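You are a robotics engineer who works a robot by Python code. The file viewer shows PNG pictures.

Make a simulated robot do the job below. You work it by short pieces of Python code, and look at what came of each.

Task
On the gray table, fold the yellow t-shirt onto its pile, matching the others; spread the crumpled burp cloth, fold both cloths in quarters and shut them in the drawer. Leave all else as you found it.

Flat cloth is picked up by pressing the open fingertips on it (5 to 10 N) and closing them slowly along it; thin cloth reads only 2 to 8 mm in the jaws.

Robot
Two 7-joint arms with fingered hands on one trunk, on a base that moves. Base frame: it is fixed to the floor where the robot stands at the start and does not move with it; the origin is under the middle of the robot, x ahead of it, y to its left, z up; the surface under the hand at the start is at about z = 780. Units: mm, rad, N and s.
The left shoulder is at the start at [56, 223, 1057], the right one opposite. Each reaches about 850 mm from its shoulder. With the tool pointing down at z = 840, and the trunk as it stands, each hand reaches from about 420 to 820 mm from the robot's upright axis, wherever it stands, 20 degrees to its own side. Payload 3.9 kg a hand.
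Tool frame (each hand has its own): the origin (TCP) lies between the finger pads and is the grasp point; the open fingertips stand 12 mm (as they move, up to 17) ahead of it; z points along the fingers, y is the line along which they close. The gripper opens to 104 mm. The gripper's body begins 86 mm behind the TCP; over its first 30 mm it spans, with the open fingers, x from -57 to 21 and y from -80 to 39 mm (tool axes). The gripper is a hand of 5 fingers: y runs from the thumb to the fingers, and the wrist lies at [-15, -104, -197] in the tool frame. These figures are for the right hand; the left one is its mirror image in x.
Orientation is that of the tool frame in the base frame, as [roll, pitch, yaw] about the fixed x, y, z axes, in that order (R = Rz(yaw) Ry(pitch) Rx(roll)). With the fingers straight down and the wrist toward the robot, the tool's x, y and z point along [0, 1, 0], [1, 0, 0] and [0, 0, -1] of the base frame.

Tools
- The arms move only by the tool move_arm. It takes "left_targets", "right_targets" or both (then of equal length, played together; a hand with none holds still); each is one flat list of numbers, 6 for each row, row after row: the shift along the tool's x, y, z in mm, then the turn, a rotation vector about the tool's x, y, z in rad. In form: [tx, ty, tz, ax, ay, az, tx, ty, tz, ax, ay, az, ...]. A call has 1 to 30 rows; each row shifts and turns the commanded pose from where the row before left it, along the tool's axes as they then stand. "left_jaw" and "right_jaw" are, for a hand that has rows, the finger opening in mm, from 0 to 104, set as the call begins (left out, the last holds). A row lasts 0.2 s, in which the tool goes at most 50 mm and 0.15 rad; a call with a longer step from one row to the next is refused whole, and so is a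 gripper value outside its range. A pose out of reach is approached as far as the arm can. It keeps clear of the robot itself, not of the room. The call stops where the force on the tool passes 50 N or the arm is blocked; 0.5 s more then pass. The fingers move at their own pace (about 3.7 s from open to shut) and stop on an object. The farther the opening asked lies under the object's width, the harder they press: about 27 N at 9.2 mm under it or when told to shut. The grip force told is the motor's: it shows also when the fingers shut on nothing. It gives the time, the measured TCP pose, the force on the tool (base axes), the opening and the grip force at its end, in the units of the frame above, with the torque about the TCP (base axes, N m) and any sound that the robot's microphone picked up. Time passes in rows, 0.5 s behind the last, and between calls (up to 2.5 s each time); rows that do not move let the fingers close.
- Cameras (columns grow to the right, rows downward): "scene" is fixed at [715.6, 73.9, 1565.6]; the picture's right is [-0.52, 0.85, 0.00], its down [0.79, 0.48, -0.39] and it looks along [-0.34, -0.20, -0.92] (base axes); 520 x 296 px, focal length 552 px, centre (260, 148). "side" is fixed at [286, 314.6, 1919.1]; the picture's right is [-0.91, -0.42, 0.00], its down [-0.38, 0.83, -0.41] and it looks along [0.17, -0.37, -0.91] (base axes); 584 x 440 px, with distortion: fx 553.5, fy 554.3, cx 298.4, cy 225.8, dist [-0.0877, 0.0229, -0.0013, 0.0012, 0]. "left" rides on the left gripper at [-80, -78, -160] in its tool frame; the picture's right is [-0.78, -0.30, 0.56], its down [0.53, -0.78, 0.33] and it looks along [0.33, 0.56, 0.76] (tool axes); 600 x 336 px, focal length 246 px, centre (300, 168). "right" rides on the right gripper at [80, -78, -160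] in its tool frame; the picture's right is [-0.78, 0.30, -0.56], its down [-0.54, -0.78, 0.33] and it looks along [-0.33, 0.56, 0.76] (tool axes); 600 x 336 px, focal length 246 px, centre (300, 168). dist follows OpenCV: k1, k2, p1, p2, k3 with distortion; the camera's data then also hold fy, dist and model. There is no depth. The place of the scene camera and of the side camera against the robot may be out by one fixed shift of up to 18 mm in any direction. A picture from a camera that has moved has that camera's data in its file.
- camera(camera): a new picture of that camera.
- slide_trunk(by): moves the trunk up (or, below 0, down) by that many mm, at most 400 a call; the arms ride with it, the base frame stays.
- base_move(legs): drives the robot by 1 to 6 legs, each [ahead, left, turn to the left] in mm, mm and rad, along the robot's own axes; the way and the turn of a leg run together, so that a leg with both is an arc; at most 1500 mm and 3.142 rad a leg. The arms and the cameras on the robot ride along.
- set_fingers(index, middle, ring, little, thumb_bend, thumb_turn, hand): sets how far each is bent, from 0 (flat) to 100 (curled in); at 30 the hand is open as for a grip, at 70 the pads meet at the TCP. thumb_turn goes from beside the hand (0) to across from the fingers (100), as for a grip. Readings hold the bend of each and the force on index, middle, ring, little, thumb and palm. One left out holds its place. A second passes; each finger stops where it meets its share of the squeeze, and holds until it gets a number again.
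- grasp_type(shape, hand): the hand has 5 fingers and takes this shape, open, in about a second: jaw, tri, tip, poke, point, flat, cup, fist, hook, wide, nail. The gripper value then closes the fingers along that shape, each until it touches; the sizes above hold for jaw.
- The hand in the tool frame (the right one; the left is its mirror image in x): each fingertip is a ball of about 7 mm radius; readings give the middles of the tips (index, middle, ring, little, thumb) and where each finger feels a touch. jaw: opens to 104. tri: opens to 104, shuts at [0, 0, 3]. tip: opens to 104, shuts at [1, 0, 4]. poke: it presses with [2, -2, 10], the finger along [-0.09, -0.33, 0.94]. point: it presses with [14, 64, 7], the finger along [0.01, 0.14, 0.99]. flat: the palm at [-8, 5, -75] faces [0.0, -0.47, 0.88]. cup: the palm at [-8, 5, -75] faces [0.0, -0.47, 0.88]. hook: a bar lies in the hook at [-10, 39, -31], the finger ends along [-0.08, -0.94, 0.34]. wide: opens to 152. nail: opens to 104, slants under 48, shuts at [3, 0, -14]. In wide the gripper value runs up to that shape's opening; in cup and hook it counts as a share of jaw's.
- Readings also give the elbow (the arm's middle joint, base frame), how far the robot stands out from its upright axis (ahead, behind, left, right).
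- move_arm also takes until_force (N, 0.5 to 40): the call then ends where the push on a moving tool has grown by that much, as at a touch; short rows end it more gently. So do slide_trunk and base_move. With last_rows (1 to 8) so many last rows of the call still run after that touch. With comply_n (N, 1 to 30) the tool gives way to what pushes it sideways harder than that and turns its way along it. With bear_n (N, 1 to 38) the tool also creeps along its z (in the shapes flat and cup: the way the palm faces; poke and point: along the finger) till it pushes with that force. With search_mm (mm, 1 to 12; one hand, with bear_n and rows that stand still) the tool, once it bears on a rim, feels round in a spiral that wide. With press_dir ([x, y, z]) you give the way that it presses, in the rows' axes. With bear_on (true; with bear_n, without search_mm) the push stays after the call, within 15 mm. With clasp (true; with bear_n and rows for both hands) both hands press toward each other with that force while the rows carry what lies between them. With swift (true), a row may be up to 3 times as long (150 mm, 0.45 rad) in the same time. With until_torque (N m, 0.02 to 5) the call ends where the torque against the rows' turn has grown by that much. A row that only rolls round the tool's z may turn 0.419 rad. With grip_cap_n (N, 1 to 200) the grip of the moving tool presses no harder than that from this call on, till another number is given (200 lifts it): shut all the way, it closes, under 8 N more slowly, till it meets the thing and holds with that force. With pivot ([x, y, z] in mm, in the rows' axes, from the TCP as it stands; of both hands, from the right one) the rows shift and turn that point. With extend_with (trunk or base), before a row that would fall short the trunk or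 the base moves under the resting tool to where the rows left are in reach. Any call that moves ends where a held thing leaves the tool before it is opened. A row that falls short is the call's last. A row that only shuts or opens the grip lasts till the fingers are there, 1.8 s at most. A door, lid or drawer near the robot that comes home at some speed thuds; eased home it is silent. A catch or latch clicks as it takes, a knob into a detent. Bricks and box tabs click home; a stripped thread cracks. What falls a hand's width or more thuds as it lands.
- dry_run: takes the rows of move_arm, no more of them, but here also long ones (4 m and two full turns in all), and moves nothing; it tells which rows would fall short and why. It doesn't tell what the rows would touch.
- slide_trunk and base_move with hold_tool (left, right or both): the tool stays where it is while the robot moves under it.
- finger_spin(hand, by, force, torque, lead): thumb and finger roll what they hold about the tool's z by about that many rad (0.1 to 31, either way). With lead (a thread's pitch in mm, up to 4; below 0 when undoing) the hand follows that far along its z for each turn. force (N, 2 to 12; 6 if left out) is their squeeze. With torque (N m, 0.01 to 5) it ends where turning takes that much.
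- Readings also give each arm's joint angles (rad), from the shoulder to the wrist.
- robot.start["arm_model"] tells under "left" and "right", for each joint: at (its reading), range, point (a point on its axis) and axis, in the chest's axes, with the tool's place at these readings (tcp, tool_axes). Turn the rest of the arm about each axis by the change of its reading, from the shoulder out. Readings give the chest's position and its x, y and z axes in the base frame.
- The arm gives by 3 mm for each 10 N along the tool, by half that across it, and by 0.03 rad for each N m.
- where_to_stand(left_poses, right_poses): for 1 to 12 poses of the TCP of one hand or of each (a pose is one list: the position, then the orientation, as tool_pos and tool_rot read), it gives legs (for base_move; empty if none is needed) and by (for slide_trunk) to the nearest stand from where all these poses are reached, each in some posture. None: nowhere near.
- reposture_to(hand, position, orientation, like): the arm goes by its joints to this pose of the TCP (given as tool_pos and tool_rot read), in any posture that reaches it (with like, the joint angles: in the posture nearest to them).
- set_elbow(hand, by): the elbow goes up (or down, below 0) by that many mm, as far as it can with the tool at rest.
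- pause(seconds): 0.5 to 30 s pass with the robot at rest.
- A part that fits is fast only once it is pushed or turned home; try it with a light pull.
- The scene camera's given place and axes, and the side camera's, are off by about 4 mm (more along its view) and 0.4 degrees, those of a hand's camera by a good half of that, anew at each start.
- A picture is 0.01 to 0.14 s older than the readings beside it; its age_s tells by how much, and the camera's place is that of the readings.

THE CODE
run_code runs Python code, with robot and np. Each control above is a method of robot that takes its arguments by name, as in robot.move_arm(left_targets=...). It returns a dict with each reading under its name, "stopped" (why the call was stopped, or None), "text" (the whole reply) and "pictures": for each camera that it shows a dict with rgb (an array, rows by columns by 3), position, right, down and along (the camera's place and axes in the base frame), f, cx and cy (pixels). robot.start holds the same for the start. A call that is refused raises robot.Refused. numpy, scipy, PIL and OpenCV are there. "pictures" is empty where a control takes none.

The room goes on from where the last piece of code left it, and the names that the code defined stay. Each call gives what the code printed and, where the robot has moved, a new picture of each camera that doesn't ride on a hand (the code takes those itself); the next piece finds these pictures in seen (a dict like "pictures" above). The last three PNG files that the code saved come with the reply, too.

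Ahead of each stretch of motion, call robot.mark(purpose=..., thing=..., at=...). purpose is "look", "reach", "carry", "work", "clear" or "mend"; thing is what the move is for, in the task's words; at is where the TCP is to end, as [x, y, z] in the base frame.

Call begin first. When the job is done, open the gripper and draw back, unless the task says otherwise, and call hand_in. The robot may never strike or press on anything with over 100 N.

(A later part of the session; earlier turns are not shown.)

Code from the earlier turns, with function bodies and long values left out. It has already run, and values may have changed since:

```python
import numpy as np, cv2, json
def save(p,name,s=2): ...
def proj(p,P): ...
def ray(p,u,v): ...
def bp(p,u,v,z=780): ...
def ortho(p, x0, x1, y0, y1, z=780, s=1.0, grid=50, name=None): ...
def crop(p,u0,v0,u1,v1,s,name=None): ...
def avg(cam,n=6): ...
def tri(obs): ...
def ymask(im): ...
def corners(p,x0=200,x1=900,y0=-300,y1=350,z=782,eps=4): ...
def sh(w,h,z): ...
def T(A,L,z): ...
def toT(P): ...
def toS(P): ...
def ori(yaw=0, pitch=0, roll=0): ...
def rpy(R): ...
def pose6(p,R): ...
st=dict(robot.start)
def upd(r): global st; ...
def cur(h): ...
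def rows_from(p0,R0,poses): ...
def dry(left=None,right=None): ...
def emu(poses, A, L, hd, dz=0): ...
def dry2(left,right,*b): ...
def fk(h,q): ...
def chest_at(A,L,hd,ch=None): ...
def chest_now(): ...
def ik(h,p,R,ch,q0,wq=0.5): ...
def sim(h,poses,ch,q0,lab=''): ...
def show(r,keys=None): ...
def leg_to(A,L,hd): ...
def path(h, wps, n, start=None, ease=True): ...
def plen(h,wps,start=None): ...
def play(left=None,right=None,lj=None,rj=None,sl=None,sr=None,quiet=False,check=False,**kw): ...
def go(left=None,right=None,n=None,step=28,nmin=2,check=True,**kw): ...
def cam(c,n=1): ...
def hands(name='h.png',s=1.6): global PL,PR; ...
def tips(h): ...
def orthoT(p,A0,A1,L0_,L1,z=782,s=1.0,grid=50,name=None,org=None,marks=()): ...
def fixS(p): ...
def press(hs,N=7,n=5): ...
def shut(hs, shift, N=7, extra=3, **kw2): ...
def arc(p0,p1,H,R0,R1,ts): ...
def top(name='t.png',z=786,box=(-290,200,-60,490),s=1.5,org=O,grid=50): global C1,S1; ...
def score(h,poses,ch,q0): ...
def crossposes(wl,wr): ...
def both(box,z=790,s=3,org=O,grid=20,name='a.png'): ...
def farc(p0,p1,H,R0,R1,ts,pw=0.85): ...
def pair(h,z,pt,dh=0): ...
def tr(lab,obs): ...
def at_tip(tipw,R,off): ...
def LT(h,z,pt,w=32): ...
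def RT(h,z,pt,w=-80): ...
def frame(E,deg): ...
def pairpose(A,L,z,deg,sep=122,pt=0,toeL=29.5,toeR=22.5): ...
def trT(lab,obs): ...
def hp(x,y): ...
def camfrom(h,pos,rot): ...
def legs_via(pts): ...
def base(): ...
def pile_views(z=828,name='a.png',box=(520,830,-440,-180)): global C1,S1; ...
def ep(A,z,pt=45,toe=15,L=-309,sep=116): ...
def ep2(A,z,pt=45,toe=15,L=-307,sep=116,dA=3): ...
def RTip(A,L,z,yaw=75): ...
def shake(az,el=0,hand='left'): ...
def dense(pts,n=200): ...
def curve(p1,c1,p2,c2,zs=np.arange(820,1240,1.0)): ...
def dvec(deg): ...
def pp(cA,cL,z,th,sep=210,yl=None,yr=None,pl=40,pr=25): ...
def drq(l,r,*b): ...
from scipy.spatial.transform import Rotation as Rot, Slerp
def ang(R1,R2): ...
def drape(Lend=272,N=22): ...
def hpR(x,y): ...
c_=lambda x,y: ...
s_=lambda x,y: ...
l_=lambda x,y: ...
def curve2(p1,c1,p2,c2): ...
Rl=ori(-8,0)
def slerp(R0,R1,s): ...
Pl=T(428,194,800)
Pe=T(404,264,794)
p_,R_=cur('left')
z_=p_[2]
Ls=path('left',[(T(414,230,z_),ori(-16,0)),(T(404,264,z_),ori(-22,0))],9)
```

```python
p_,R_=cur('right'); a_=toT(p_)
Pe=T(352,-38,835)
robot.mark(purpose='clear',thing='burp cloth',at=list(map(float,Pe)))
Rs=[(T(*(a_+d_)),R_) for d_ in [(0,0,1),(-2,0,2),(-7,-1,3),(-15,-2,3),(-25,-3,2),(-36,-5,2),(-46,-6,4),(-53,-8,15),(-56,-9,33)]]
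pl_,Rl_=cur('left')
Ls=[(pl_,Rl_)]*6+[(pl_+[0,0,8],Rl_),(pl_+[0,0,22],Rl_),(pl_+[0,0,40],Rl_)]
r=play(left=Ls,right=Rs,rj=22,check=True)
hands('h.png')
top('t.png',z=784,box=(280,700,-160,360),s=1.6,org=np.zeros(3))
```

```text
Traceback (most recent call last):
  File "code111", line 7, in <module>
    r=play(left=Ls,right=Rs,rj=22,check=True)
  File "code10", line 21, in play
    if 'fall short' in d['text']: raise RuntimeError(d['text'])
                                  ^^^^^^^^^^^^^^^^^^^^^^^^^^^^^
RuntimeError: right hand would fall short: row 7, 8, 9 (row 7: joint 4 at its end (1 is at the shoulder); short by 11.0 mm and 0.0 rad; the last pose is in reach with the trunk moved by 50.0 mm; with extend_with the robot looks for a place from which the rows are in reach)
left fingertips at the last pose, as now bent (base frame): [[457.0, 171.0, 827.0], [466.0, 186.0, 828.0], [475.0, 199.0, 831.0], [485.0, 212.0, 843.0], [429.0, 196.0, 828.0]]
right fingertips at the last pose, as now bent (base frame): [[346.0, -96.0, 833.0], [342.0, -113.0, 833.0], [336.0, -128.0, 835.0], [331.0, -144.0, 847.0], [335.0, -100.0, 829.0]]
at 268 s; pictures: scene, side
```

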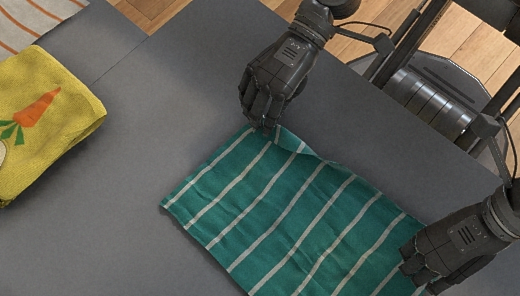

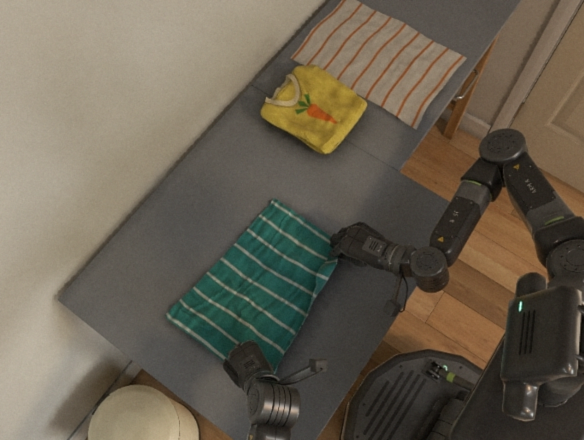

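```python
ds=[(0,0,1),(-2,0,2),(-7,-1,2),(-15,-2,2),(-25,-3,1),(-36,-5,0),(-46,-6,3),(-53,-8,15),(-56,-9,33)]
Rs=[(T(*(a_+d_)),ori(5,pt_)) for d_,pt_ in zip(ds,[30,29,27,24,21,18,15,13,12])]
r=play(left=Ls,right=Rs,rj=22,check=True)
hands('h.png')
top('t.png',z=784,box=(280,700,-160,360),s=1.6,org=np.zeros(3))
```

```text
Traceback (most recent call last):
  File "code112", line 3, in <module>
    r=play(left=Ls,right=Rs,rj=22,check=True)
  File "code10", line 21, in play
    if 'fall short' in d['text']: raise RuntimeError(d['text'])
                                  ^^^^^^^^^^^^^^^^^^^^^^^^^^^^^
RuntimeError: right hand would fall short: row 8, 9 (row 8: joint 4 at its end (1 is at the shoulder); short by 12.0 mm and 0.035 rad; the last pose is in reach with the trunk moved by 50.0 mm; with extend_with the robot looks for a place from which the rows are in reach)
left fingertips at the last pose, as now bent (base frame): [[457.0, 171.0, 827.0], [466.0, 186.0, 828.0], [475.0, 199.0, 831.0], [485.0, 212.0, 843.0], [429.0, 196.0, 828.0]]
right fingertips at the last pose, as now bent (base frame): [[345.0, -96.0, 832.0], [341.0, -113.0, 832.0], [336.0, -128.0, 835.0], [334.0, -144.0, 848.0], [333.0, -100.0, 830.0]]
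at 268 s; pictures: scene, side
```

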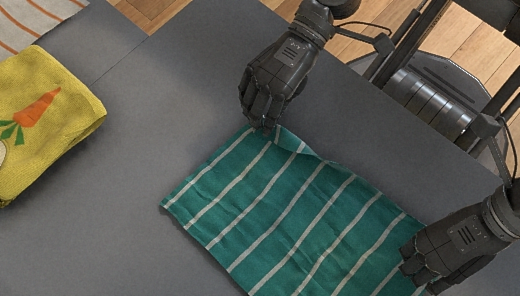

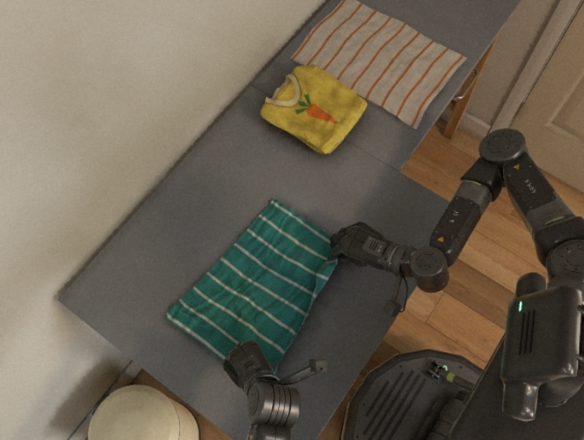

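```python
ds=[(0,0,1),(-2,0,2),(-7,-1,2),(-15,-2,2),(-24,-3,1),(-34,-5,0),(-42,-7,3),(-44,-10,16),(-38,-14,36)]
Rs=[(T(*(a_+d_)),ori(yw_,pt_)) for d_,pt_,yw_ in zip(ds,[30,29,27,24,21,17,13,10,8],[5,5,6,8,10,13,16,19,21])]
r=play(left=Ls,right=Rs,rj=22,check=True)
hands('h.png')
top('t.png',z=784,box=(280,700,-160,360),s=1.6,org=np.zeros(3))
```

```text
t 270.2 stopped: None
  left T [404.  264.1 831.5] S [-124.5  358.3] rot [-3.142, 0.003, 1.002] F [0.1, -0.2, -0.3] w 21.8 gf 0.0 ff [0.0, 0.0, 0.0, 0.0, 0.0, 0.1] elb [171. 581. 978.]
  right T [370.3 -43.1 838.7] S [-158.3   51.1] rot [3.0, -0.005, 1.75] F [-0.2, -0.3, -0.3] w 21.1 gf 0.0 ff [0.1, 0.0, 0.0, 0.1, 0.0, 0.0] elb [ 196. -402. 1010.]
   left joints allow a turn about the tool's z of [3.665, -2.094]
   right joints allow a turn about the tool's z of [1.571, -4.189]
at 270 s; pictures: scene, side, h.png, t.png
```

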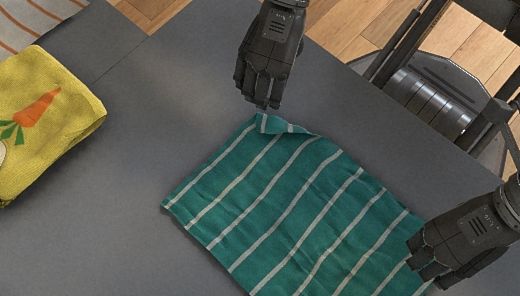

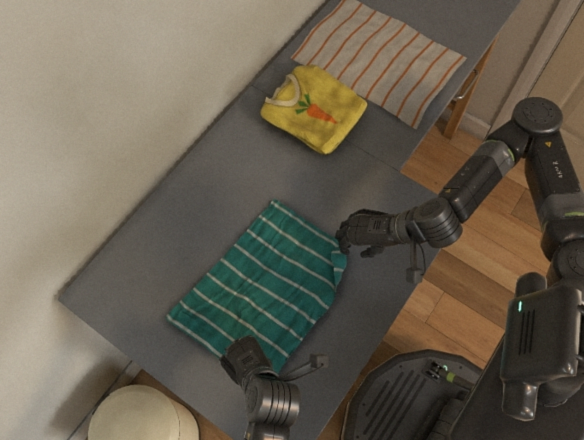

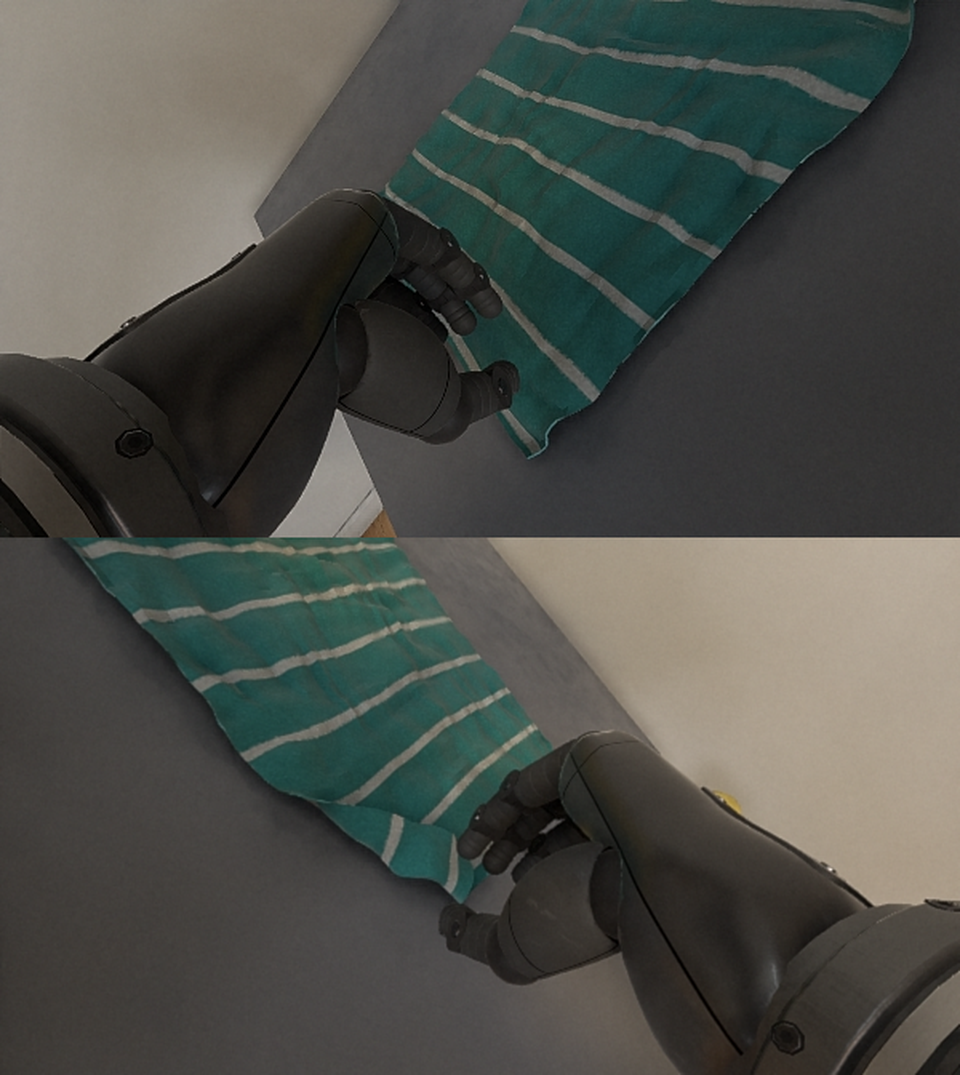

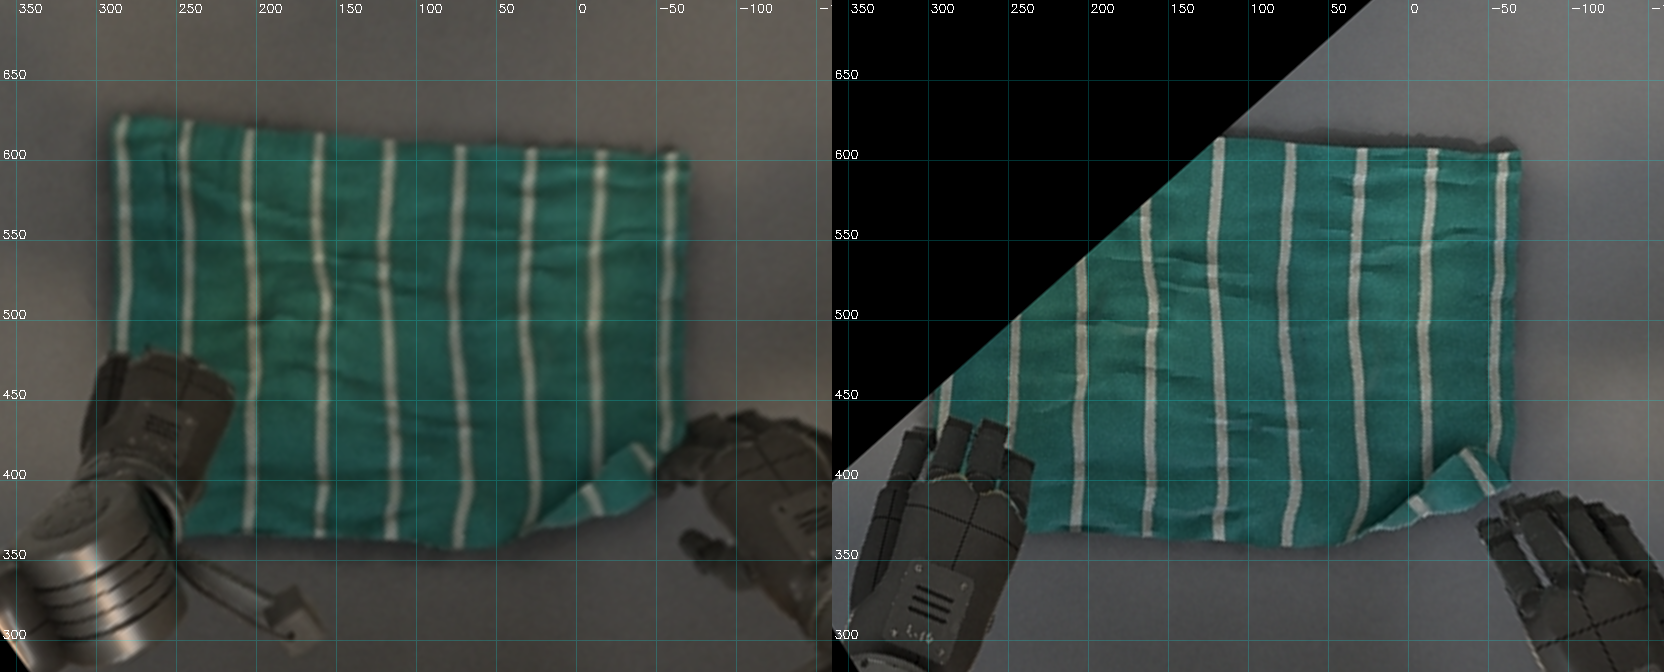

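```python
C1=cam('scene',4); S1=fixS(cam('side',4)); PR=cam('right',4)
crop(C1,235,95,335,165,10,'a.png'); crop(S1,315,235,365,305,14,'b.png'); crop(PR,170,140,330,250,7,'c.png')
```

```text
at 270 s; pictures: a.png, b.png, c.png
```

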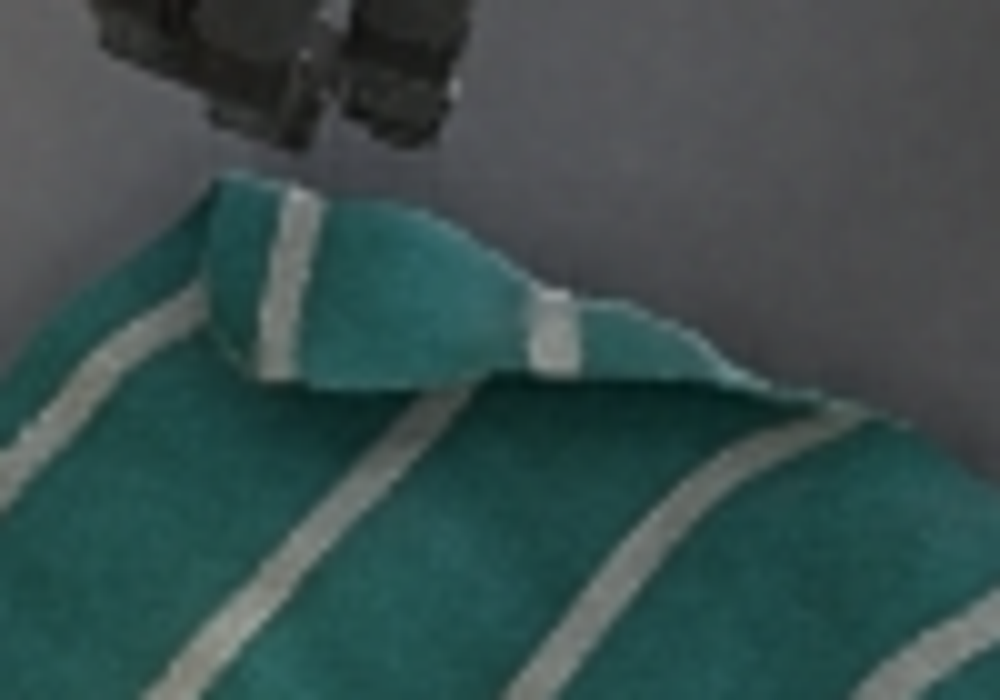

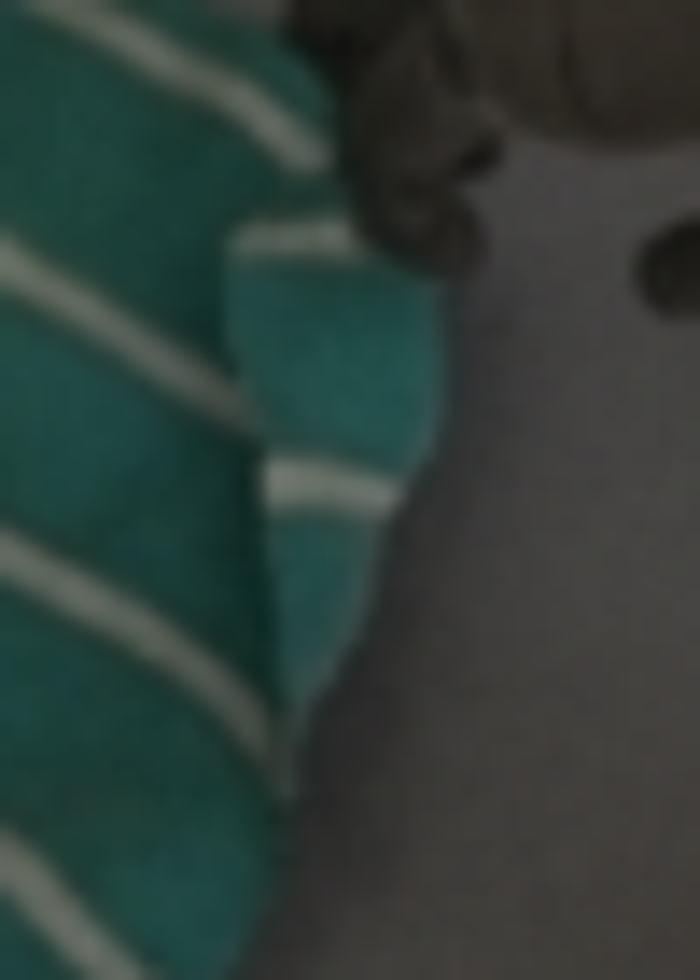

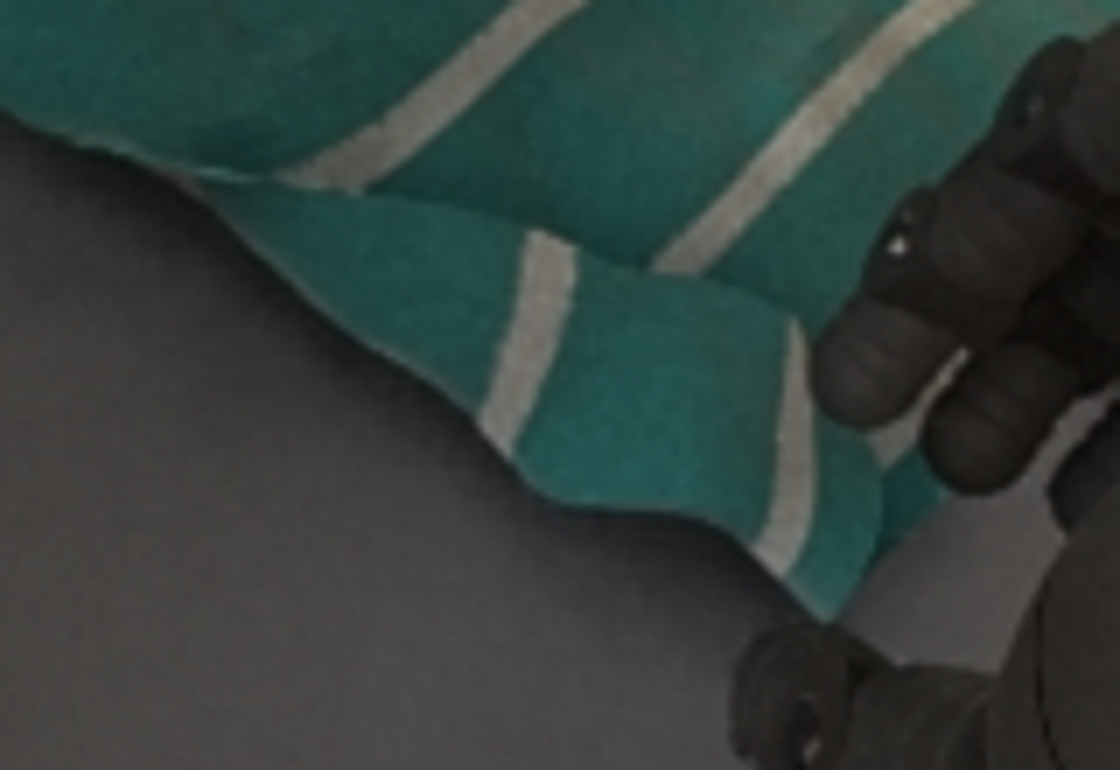

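```python
c_=lambda x,y:(C1,235+x/10,95+y/10); s_=lambda x,y:(S1,315+x/14,235+y/14); r_=lambda x,y:(PR,170+x/7,140+y/7)
trT('s1 tip',[c_(278,380),s_(232,245),r_(795,320)])
trT('s2 tip',[c_(555,375),s_(265,483),r_(552,238)])
trT('s1 fold',[c_(305,192),r_(770,560)])
trT('s2 fold',[c_(555,295),s_(395,495),r_(495,438)])
trT('s3 end',[c_(850,408),s_(285,770),r_(215,178)])
trT('edge fold',[c_(222,175),r_(828,620)])
im=orthoT(S1,330,660,-110,320,z=783,s=2.6,grid=50,name='a.png')
PL=cam('left',4); im=orthoT(PL,330,480,180,330,z=783,s=5,grid=25,name='b.png')
```

```text
s1 tip [421.  -29.8 794.1] [[0.8, 0.0], [-0.7, 0.7], [2.3, 1.7]]
s2 tip [393.8   2.2 799.4] [[0.6, -0.3], [-0.7, 1.0], [2.8, 1.6]]
s1 fold [392.5 -49.8 788.1] [[0.6, 0.5], [1.0, 0.7]]
s2 fold [377.6 -12.4 783.1] [[-0.3, -0.5], [-0.5, 1.5], [2.8, 0.7]]
s3 end [366.   36.3 793. ] [[-0.5, -0.7], [-0.3, 1.0], [1.5, 0.0]]
edge fold [397.1 -63.4 782.7] [[0.6, 0.5], [1.0, 0.7]]
at 270 s; pictures: a.png, b.png
```

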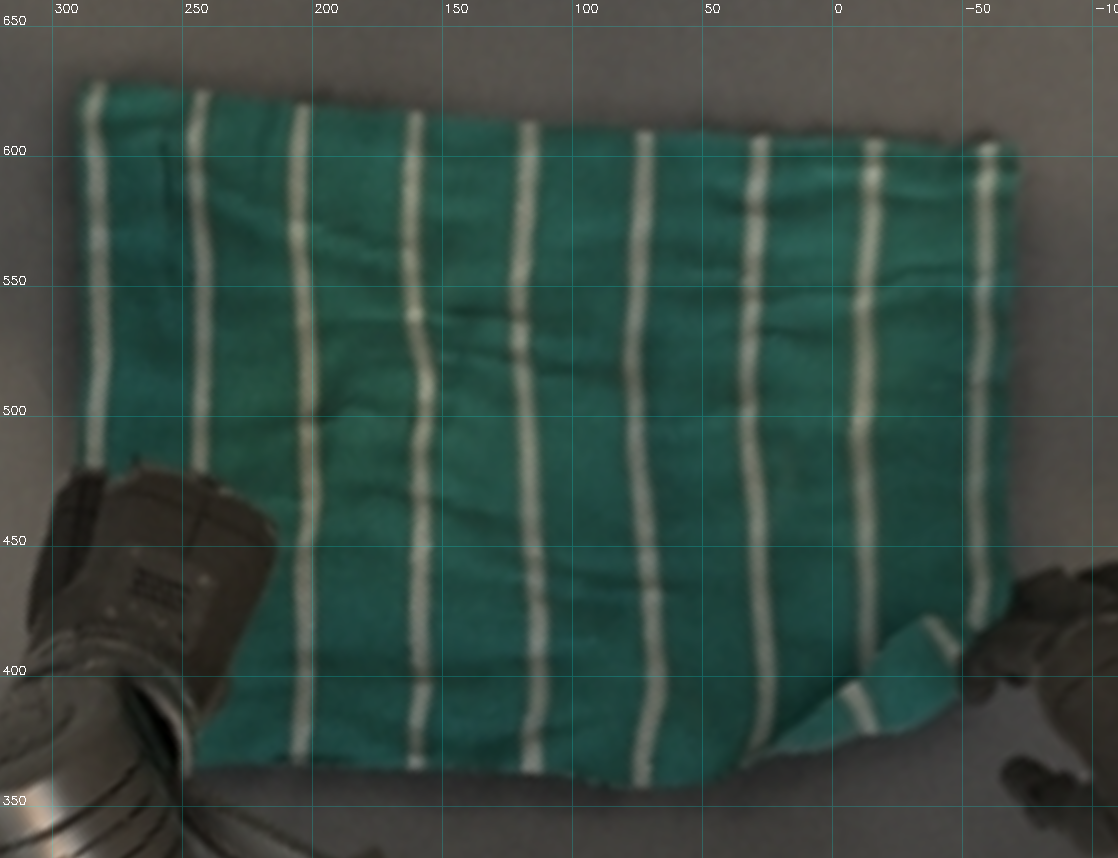

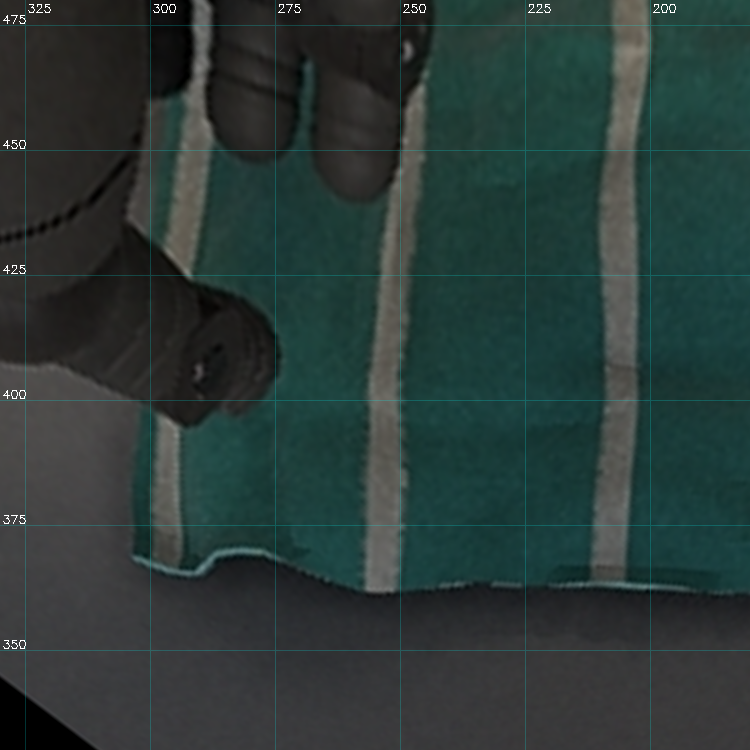

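```python
Rl=ori(-2,0); Rr=ori(25,0)
yv=dvec(25); Pc=np.array([386,-24.]); Ps=Pc+11*yv
PLs=T(376,272,797); PRs=T(Ps[0],Ps[1],796)
Lend=(T(597,268,801),ori(-3,-28)); Rend=(T(582,-30,801),ori(-8,-28))
print(drq([(PLs,Rl),(T(490,270,862),ori(-3,-14)),Lend],[(PRs,Rr),(T(480,-27,862),ori(8,-14)),Rend]))
robot.mark(purpose='reach',thing='near corners of the burp cloth',at=list(map(float,PLs)))
r=go(left=[(T(382,270,822),Rl),(PLs,Rl)],right=[(T(Ps[0],Ps[1],830),Rr),(PRs,Rr)],n=7,lj=34,rj=40)
PL=cam('left',3); PR=cam('right',3)
crop(PL,230,150,410,310,5,'a.png'); crop(PR,190,150,370,310,5,'b.png')
print([toT(t) for t in tips('left')]); print([toT(t) for t in tips('right')])
```

```text
() every row is in reach
t 272.1 stopped: None
  left T [375.6 272.5 796.8] S [-152.9  366.8] rot [-3.138, -0.005, 1.356] F [0.1, -0.1, 0.1] w 33.8 gf 0.0 ff [0.1, 0.1, 0.0, 0.1, 0.0, 0.1] elb [172. 574. 957.]
  right T [396.3 -19.4 795.6] S [-132.3   74.9] rot [3.138, 0.003, 1.826] F [-0.6, 0.2, -0.6] w 37.2 gf 0.1 ff [0.0, 0.0, 0.1, 0.0, 0.0, 0.0] elb [ 231. -371.  999.]
   left joints allow a turn about the tool's z of [4.189, -1.571]
   right joints allow a turn about the tool's z of [1.92, -3.84]
[array([399.6, 265.8, 792.9]), array([399.8, 283.2, 793. ]), array([401.2, 298.7, 797.6]), array([403.7, 313.7, 809.4]), array([349.9, 273.9, 793.5])]
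[array([418.5,  -2.6, 791.9]), array([425.4, -17.6, 791.8]), array([432.9, -32.5, 795.3]), array([441.4, -46.1, 807.3]), array([371. , -31.9, 791.8])]
at 272 s; pictures: scene, side, a.png, b.png
```

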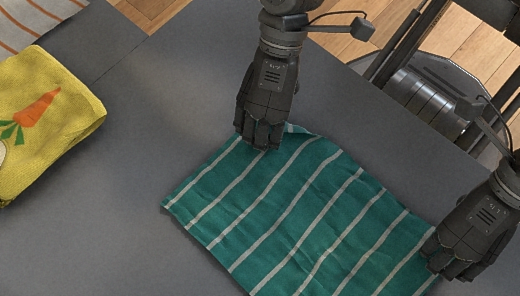

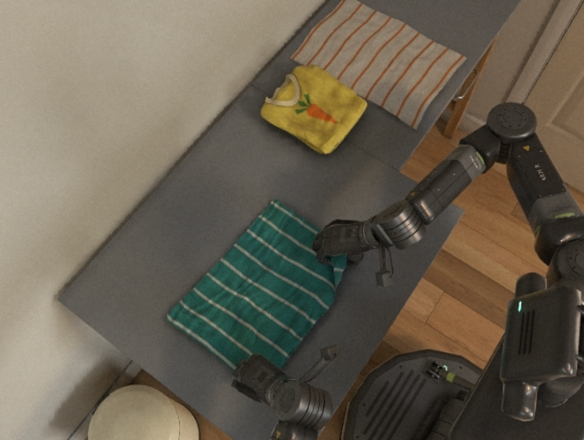

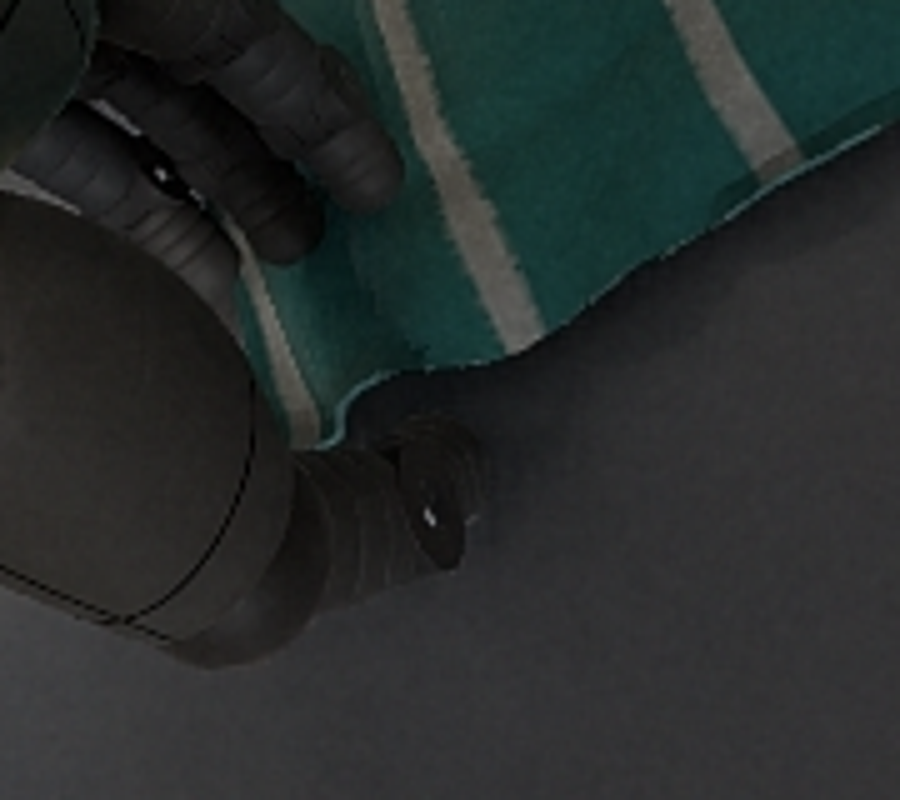

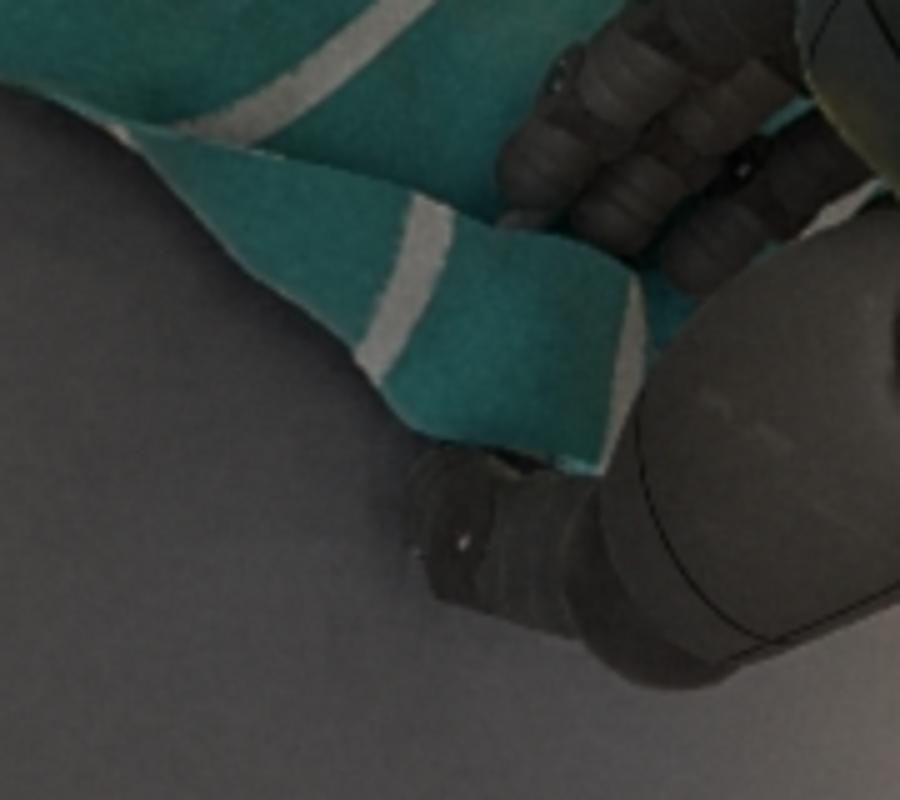

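```python
robot.mark(purpose='reach',thing='near corners of the burp cloth',at=list(map(float,T(390,272,794))))
press(['left'],N=7,n=4)
shut(['left'],{'left':14},N=7)
Rs=path('right',[(T(386,-24,795.5),Rr)],6,ease=False)+[(T(386,-24,795.5),Rr)]*2
r=play(right=Rs,rj=0)
PL=cam('left',3); PR=cam('right',3)
crop(PL,230,150,410,310,5,'a.png'); crop(PR,190,150,370,310,5,'b.png')
print([toT(t) for t in tips('left')]); print([toT(t) for t in tips('right')])
```

```text
t 273.4 stopped: None
  left T [376.4 272.3 792.2] S [-152.2  366.6] rot [3.135, -0.003, 1.354] F [-0.4, 0.4, 8.5] w 34.3 gf 0.0 ff [0.0, 0.0, 0.0, 0.0, 0.3, 0.0] elb [170. 574. 954.]
  right T [396.2 -19.4 795.5] S [-132.4   74.8] rot [3.138, 0.002, 1.826] F [-0.4, 0.2, -0.4] w 37.2 gf 0.0 ff [0.0, 0.0, 0.0, 0.0, 0.0, 0.0] elb [ 231. -371.  999.]
   left_mean force [0.16, 0.39, 4.75]
   left_touch [None, None, None, None, [-4.4, -27.8, 12.6]]
   right_mean force [-0.51, 0.14, -0.51]
   left joints allow a turn about the tool's z of [4.189, -1.571]
t 275.8 stopped: None
  left T [390.  271.7 791.8] S [-138.5  366. ] rot [-3.14, -0.003, 1.354] F [-0.3, -1.1, 4.2] w 0.0 gf 27.1 ff [0.0, 0.0, 0.0, 0.1, 0.1, 0.0] elb [176. 570. 953.]
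  right T [396.6 -19.5 795.6] S [-131.9   74.8] rot [3.138, 0.002, 1.826] F [-0.3, 0.1, -0.6] w 37.2 gf 0.0 ff [0.0, 0.0, 0.0, 0.0, 0.0, 0.0] elb [ 231. -371.  999.]
   left_mean force [0.09, -0.38, 6.73]
   right_mean force [-0.52, 0.14, -0.53]
   left joints allow a turn about the tool's z of [4.189, -1.571]
t 277.9 stopped: None
  left T [389.8 271.7 791.8] S [-138.7  365.9] rot [3.142, -0.003, 1.354] F [-0.1, -1.1, 4.3] w 0.0 gf 27.2 ff [0.0, 0.0, 0.0, 0.1, 0.1, 0.0] elb [176. 570. 953.]
  right T [385.8 -23.6 796.4] S [-142.8   70.7] rot [-3.136, 0.004, 1.819] F [-0.1, 0.7, 1.7] w 0.0 gf 27.0 ff [0.0, 0.1, 0.0, 0.0, 0.1, 0.0] elb [ 227. -375.  999.]
   left_mean force [-0.09, -1.0, 4.13]
   right_mean force [-0.05, 0.51, 1.45]
   right joints allow a turn about the tool's z of [1.92, -3.84]
[array([386.9, 265.8, 788.2]), array([390. , 285.2, 789.3]), array([390.7, 298.2, 792.3]), array([392.9, 314.2, 803.9]), array([390.6, 275.1, 791. ])]
[array([387.4, -16.2, 793. ]), array([395.1, -34.1, 791.5]), array([397.7, -49.1, 795.4]), array([406. , -61.8, 808.5]), array([376.6, -28.3, 792. ])]
at 278 s; pictures: scene, side, a.png, b.png
```

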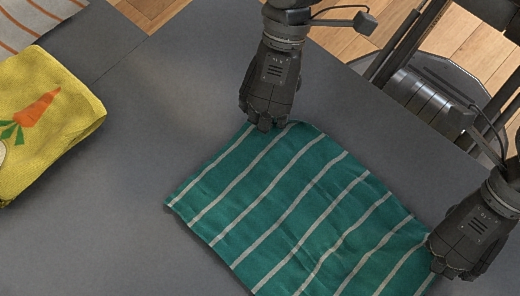

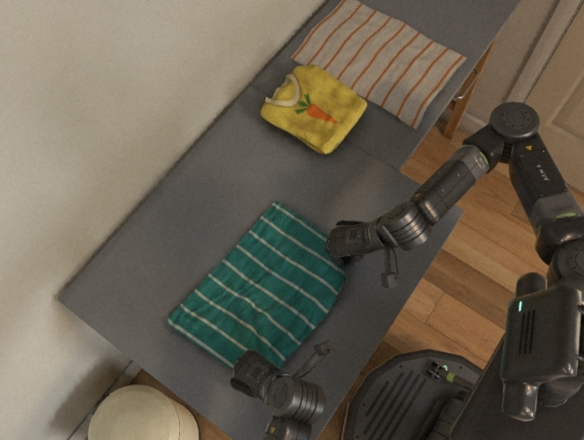

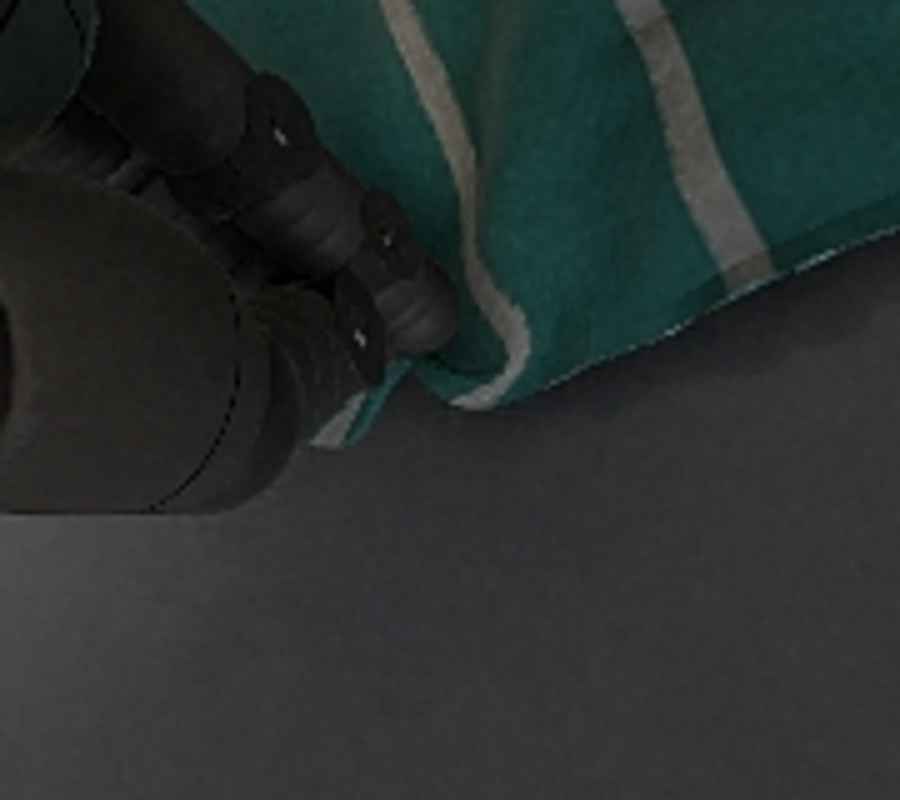

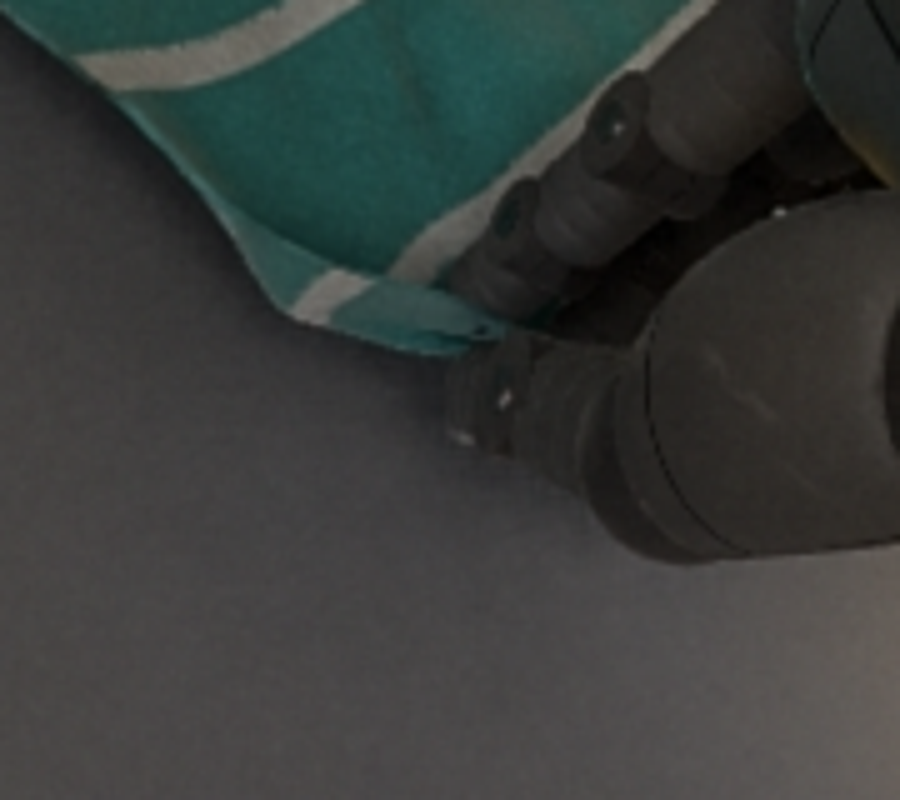

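```python
S0=fixS(cam('side',4)); orthoT(S0,330,660,-110,320,z=783,s=2.6,grid=50,name='a.png')
robot.mark(purpose='work',thing='fold the teal burp cloth in half',at=list(map(float,T(597,268,801))))
r=go(left=[(T(400,272,818),ori(-2,-1)),(T(430,272,845),ori(-2,-5)),(T(485,271,862),ori(-3,-13))],
     right=[(T(395,-25,818),ori(22,-1)),(T(423,-27,845),ori(17,-5)),(T(476,-29,862),ori(8,-13))],n=9)
hands('h.png')
```

```text
t 280.3 stopped: None
  left T [484.8 272.  859.5] S [-43.7 366.3] rot [-2.915, -0.002, 1.338] F [0.3, 0.1, -0.1] w 0.0 gf 2.8 ff [0.0, 0.0, 0.1, 0.0, 0.1, 0.0] elb [250. 518. 984.]
  right T [476.  -29.3 861.6] S [-52.5  64.9] rot [-2.918, -0.005, 1.535] F [-0.6, -0.1, -0.5] w 0.0 gf 26.6 ff [0.0, 0.1, 0.0, 0.1, 0.0, 0.0] elb [ 279. -321. 1042.]
   left joints allow a turn about the tool's z of [2.269, -2.443]
   right joints allow a turn about the tool's z of [2.269, -2.269]
at 280 s; pictures: scene, side, a.png, h.png
```

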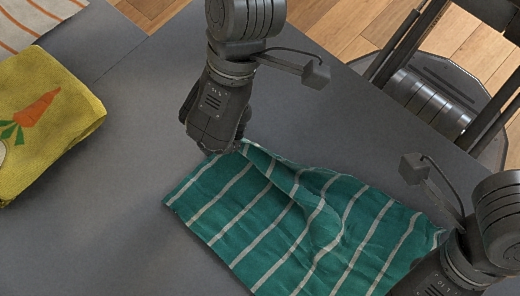

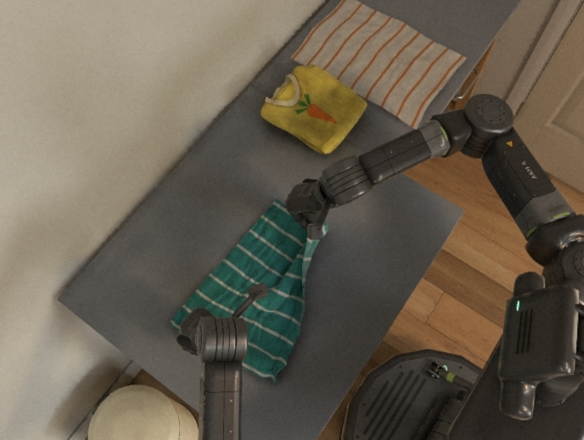

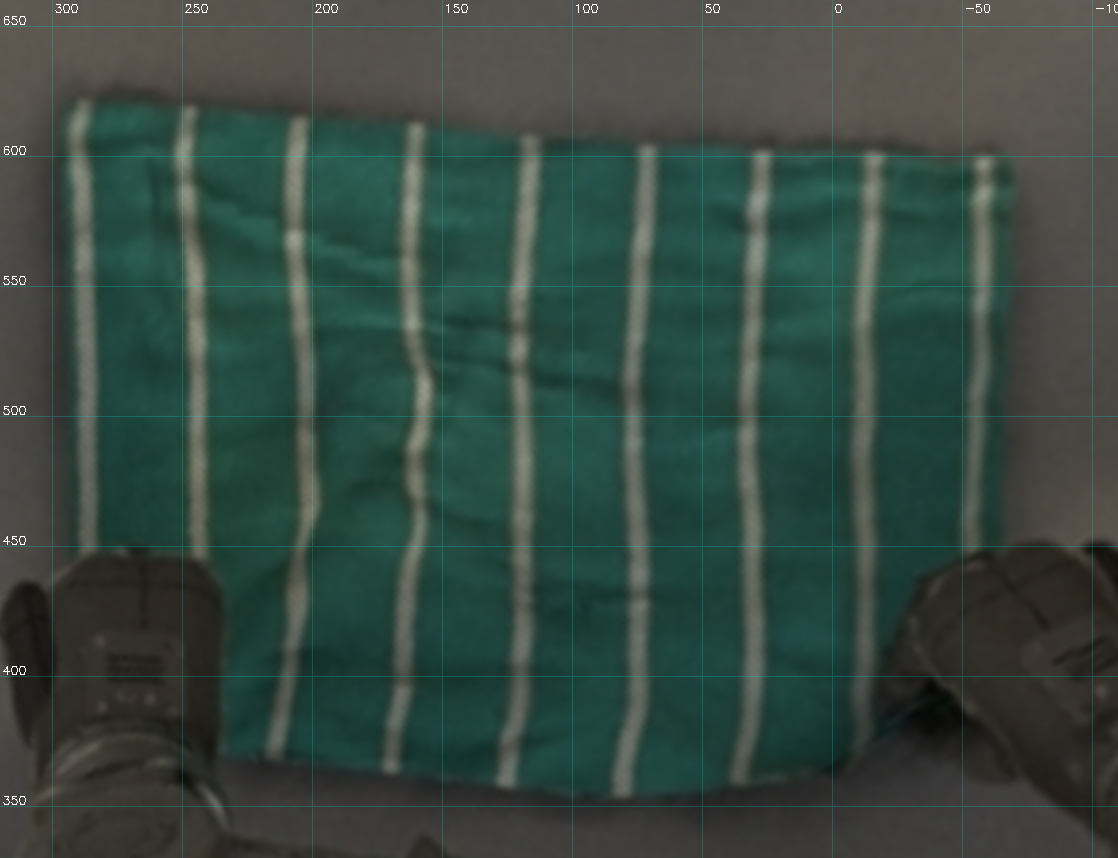

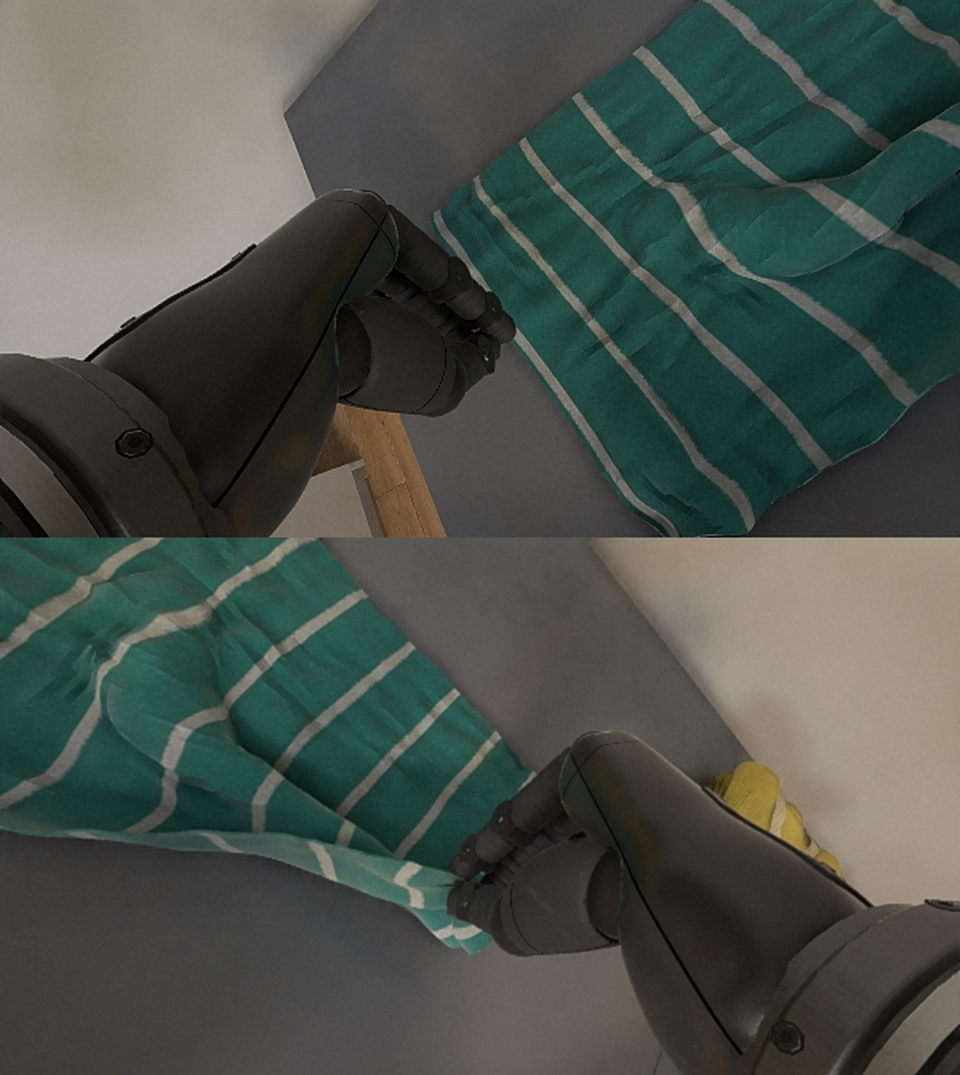

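```python
S1=fixS(cam('side',4)); orthoT(S1,330,660,-110,320,z=783,s=2.6,grid=50,name='a.png'); PL=cam('left',4); orthoT(PL,330,520,120,330,z=783,s=4,grid=25,name='b.png')
print(st['left_bend'],st['right_bend'],[toT(t) for t in tips('left')])
```

```text
[70.0, 71.0, 71.0, 71.0, 72.0, 100.0] [69.0, 70.0, 71.0, 72.0, 70.0, 100.0] [array([486. , 263.6, 855.1]), array([487.3, 283.3, 855.1]), array([489.8, 298.3, 858.6]), array([495. , 313.8, 869.8]), array([484.2, 274.3, 860.3])]
at 281 s; pictures: a.png, b.png
```

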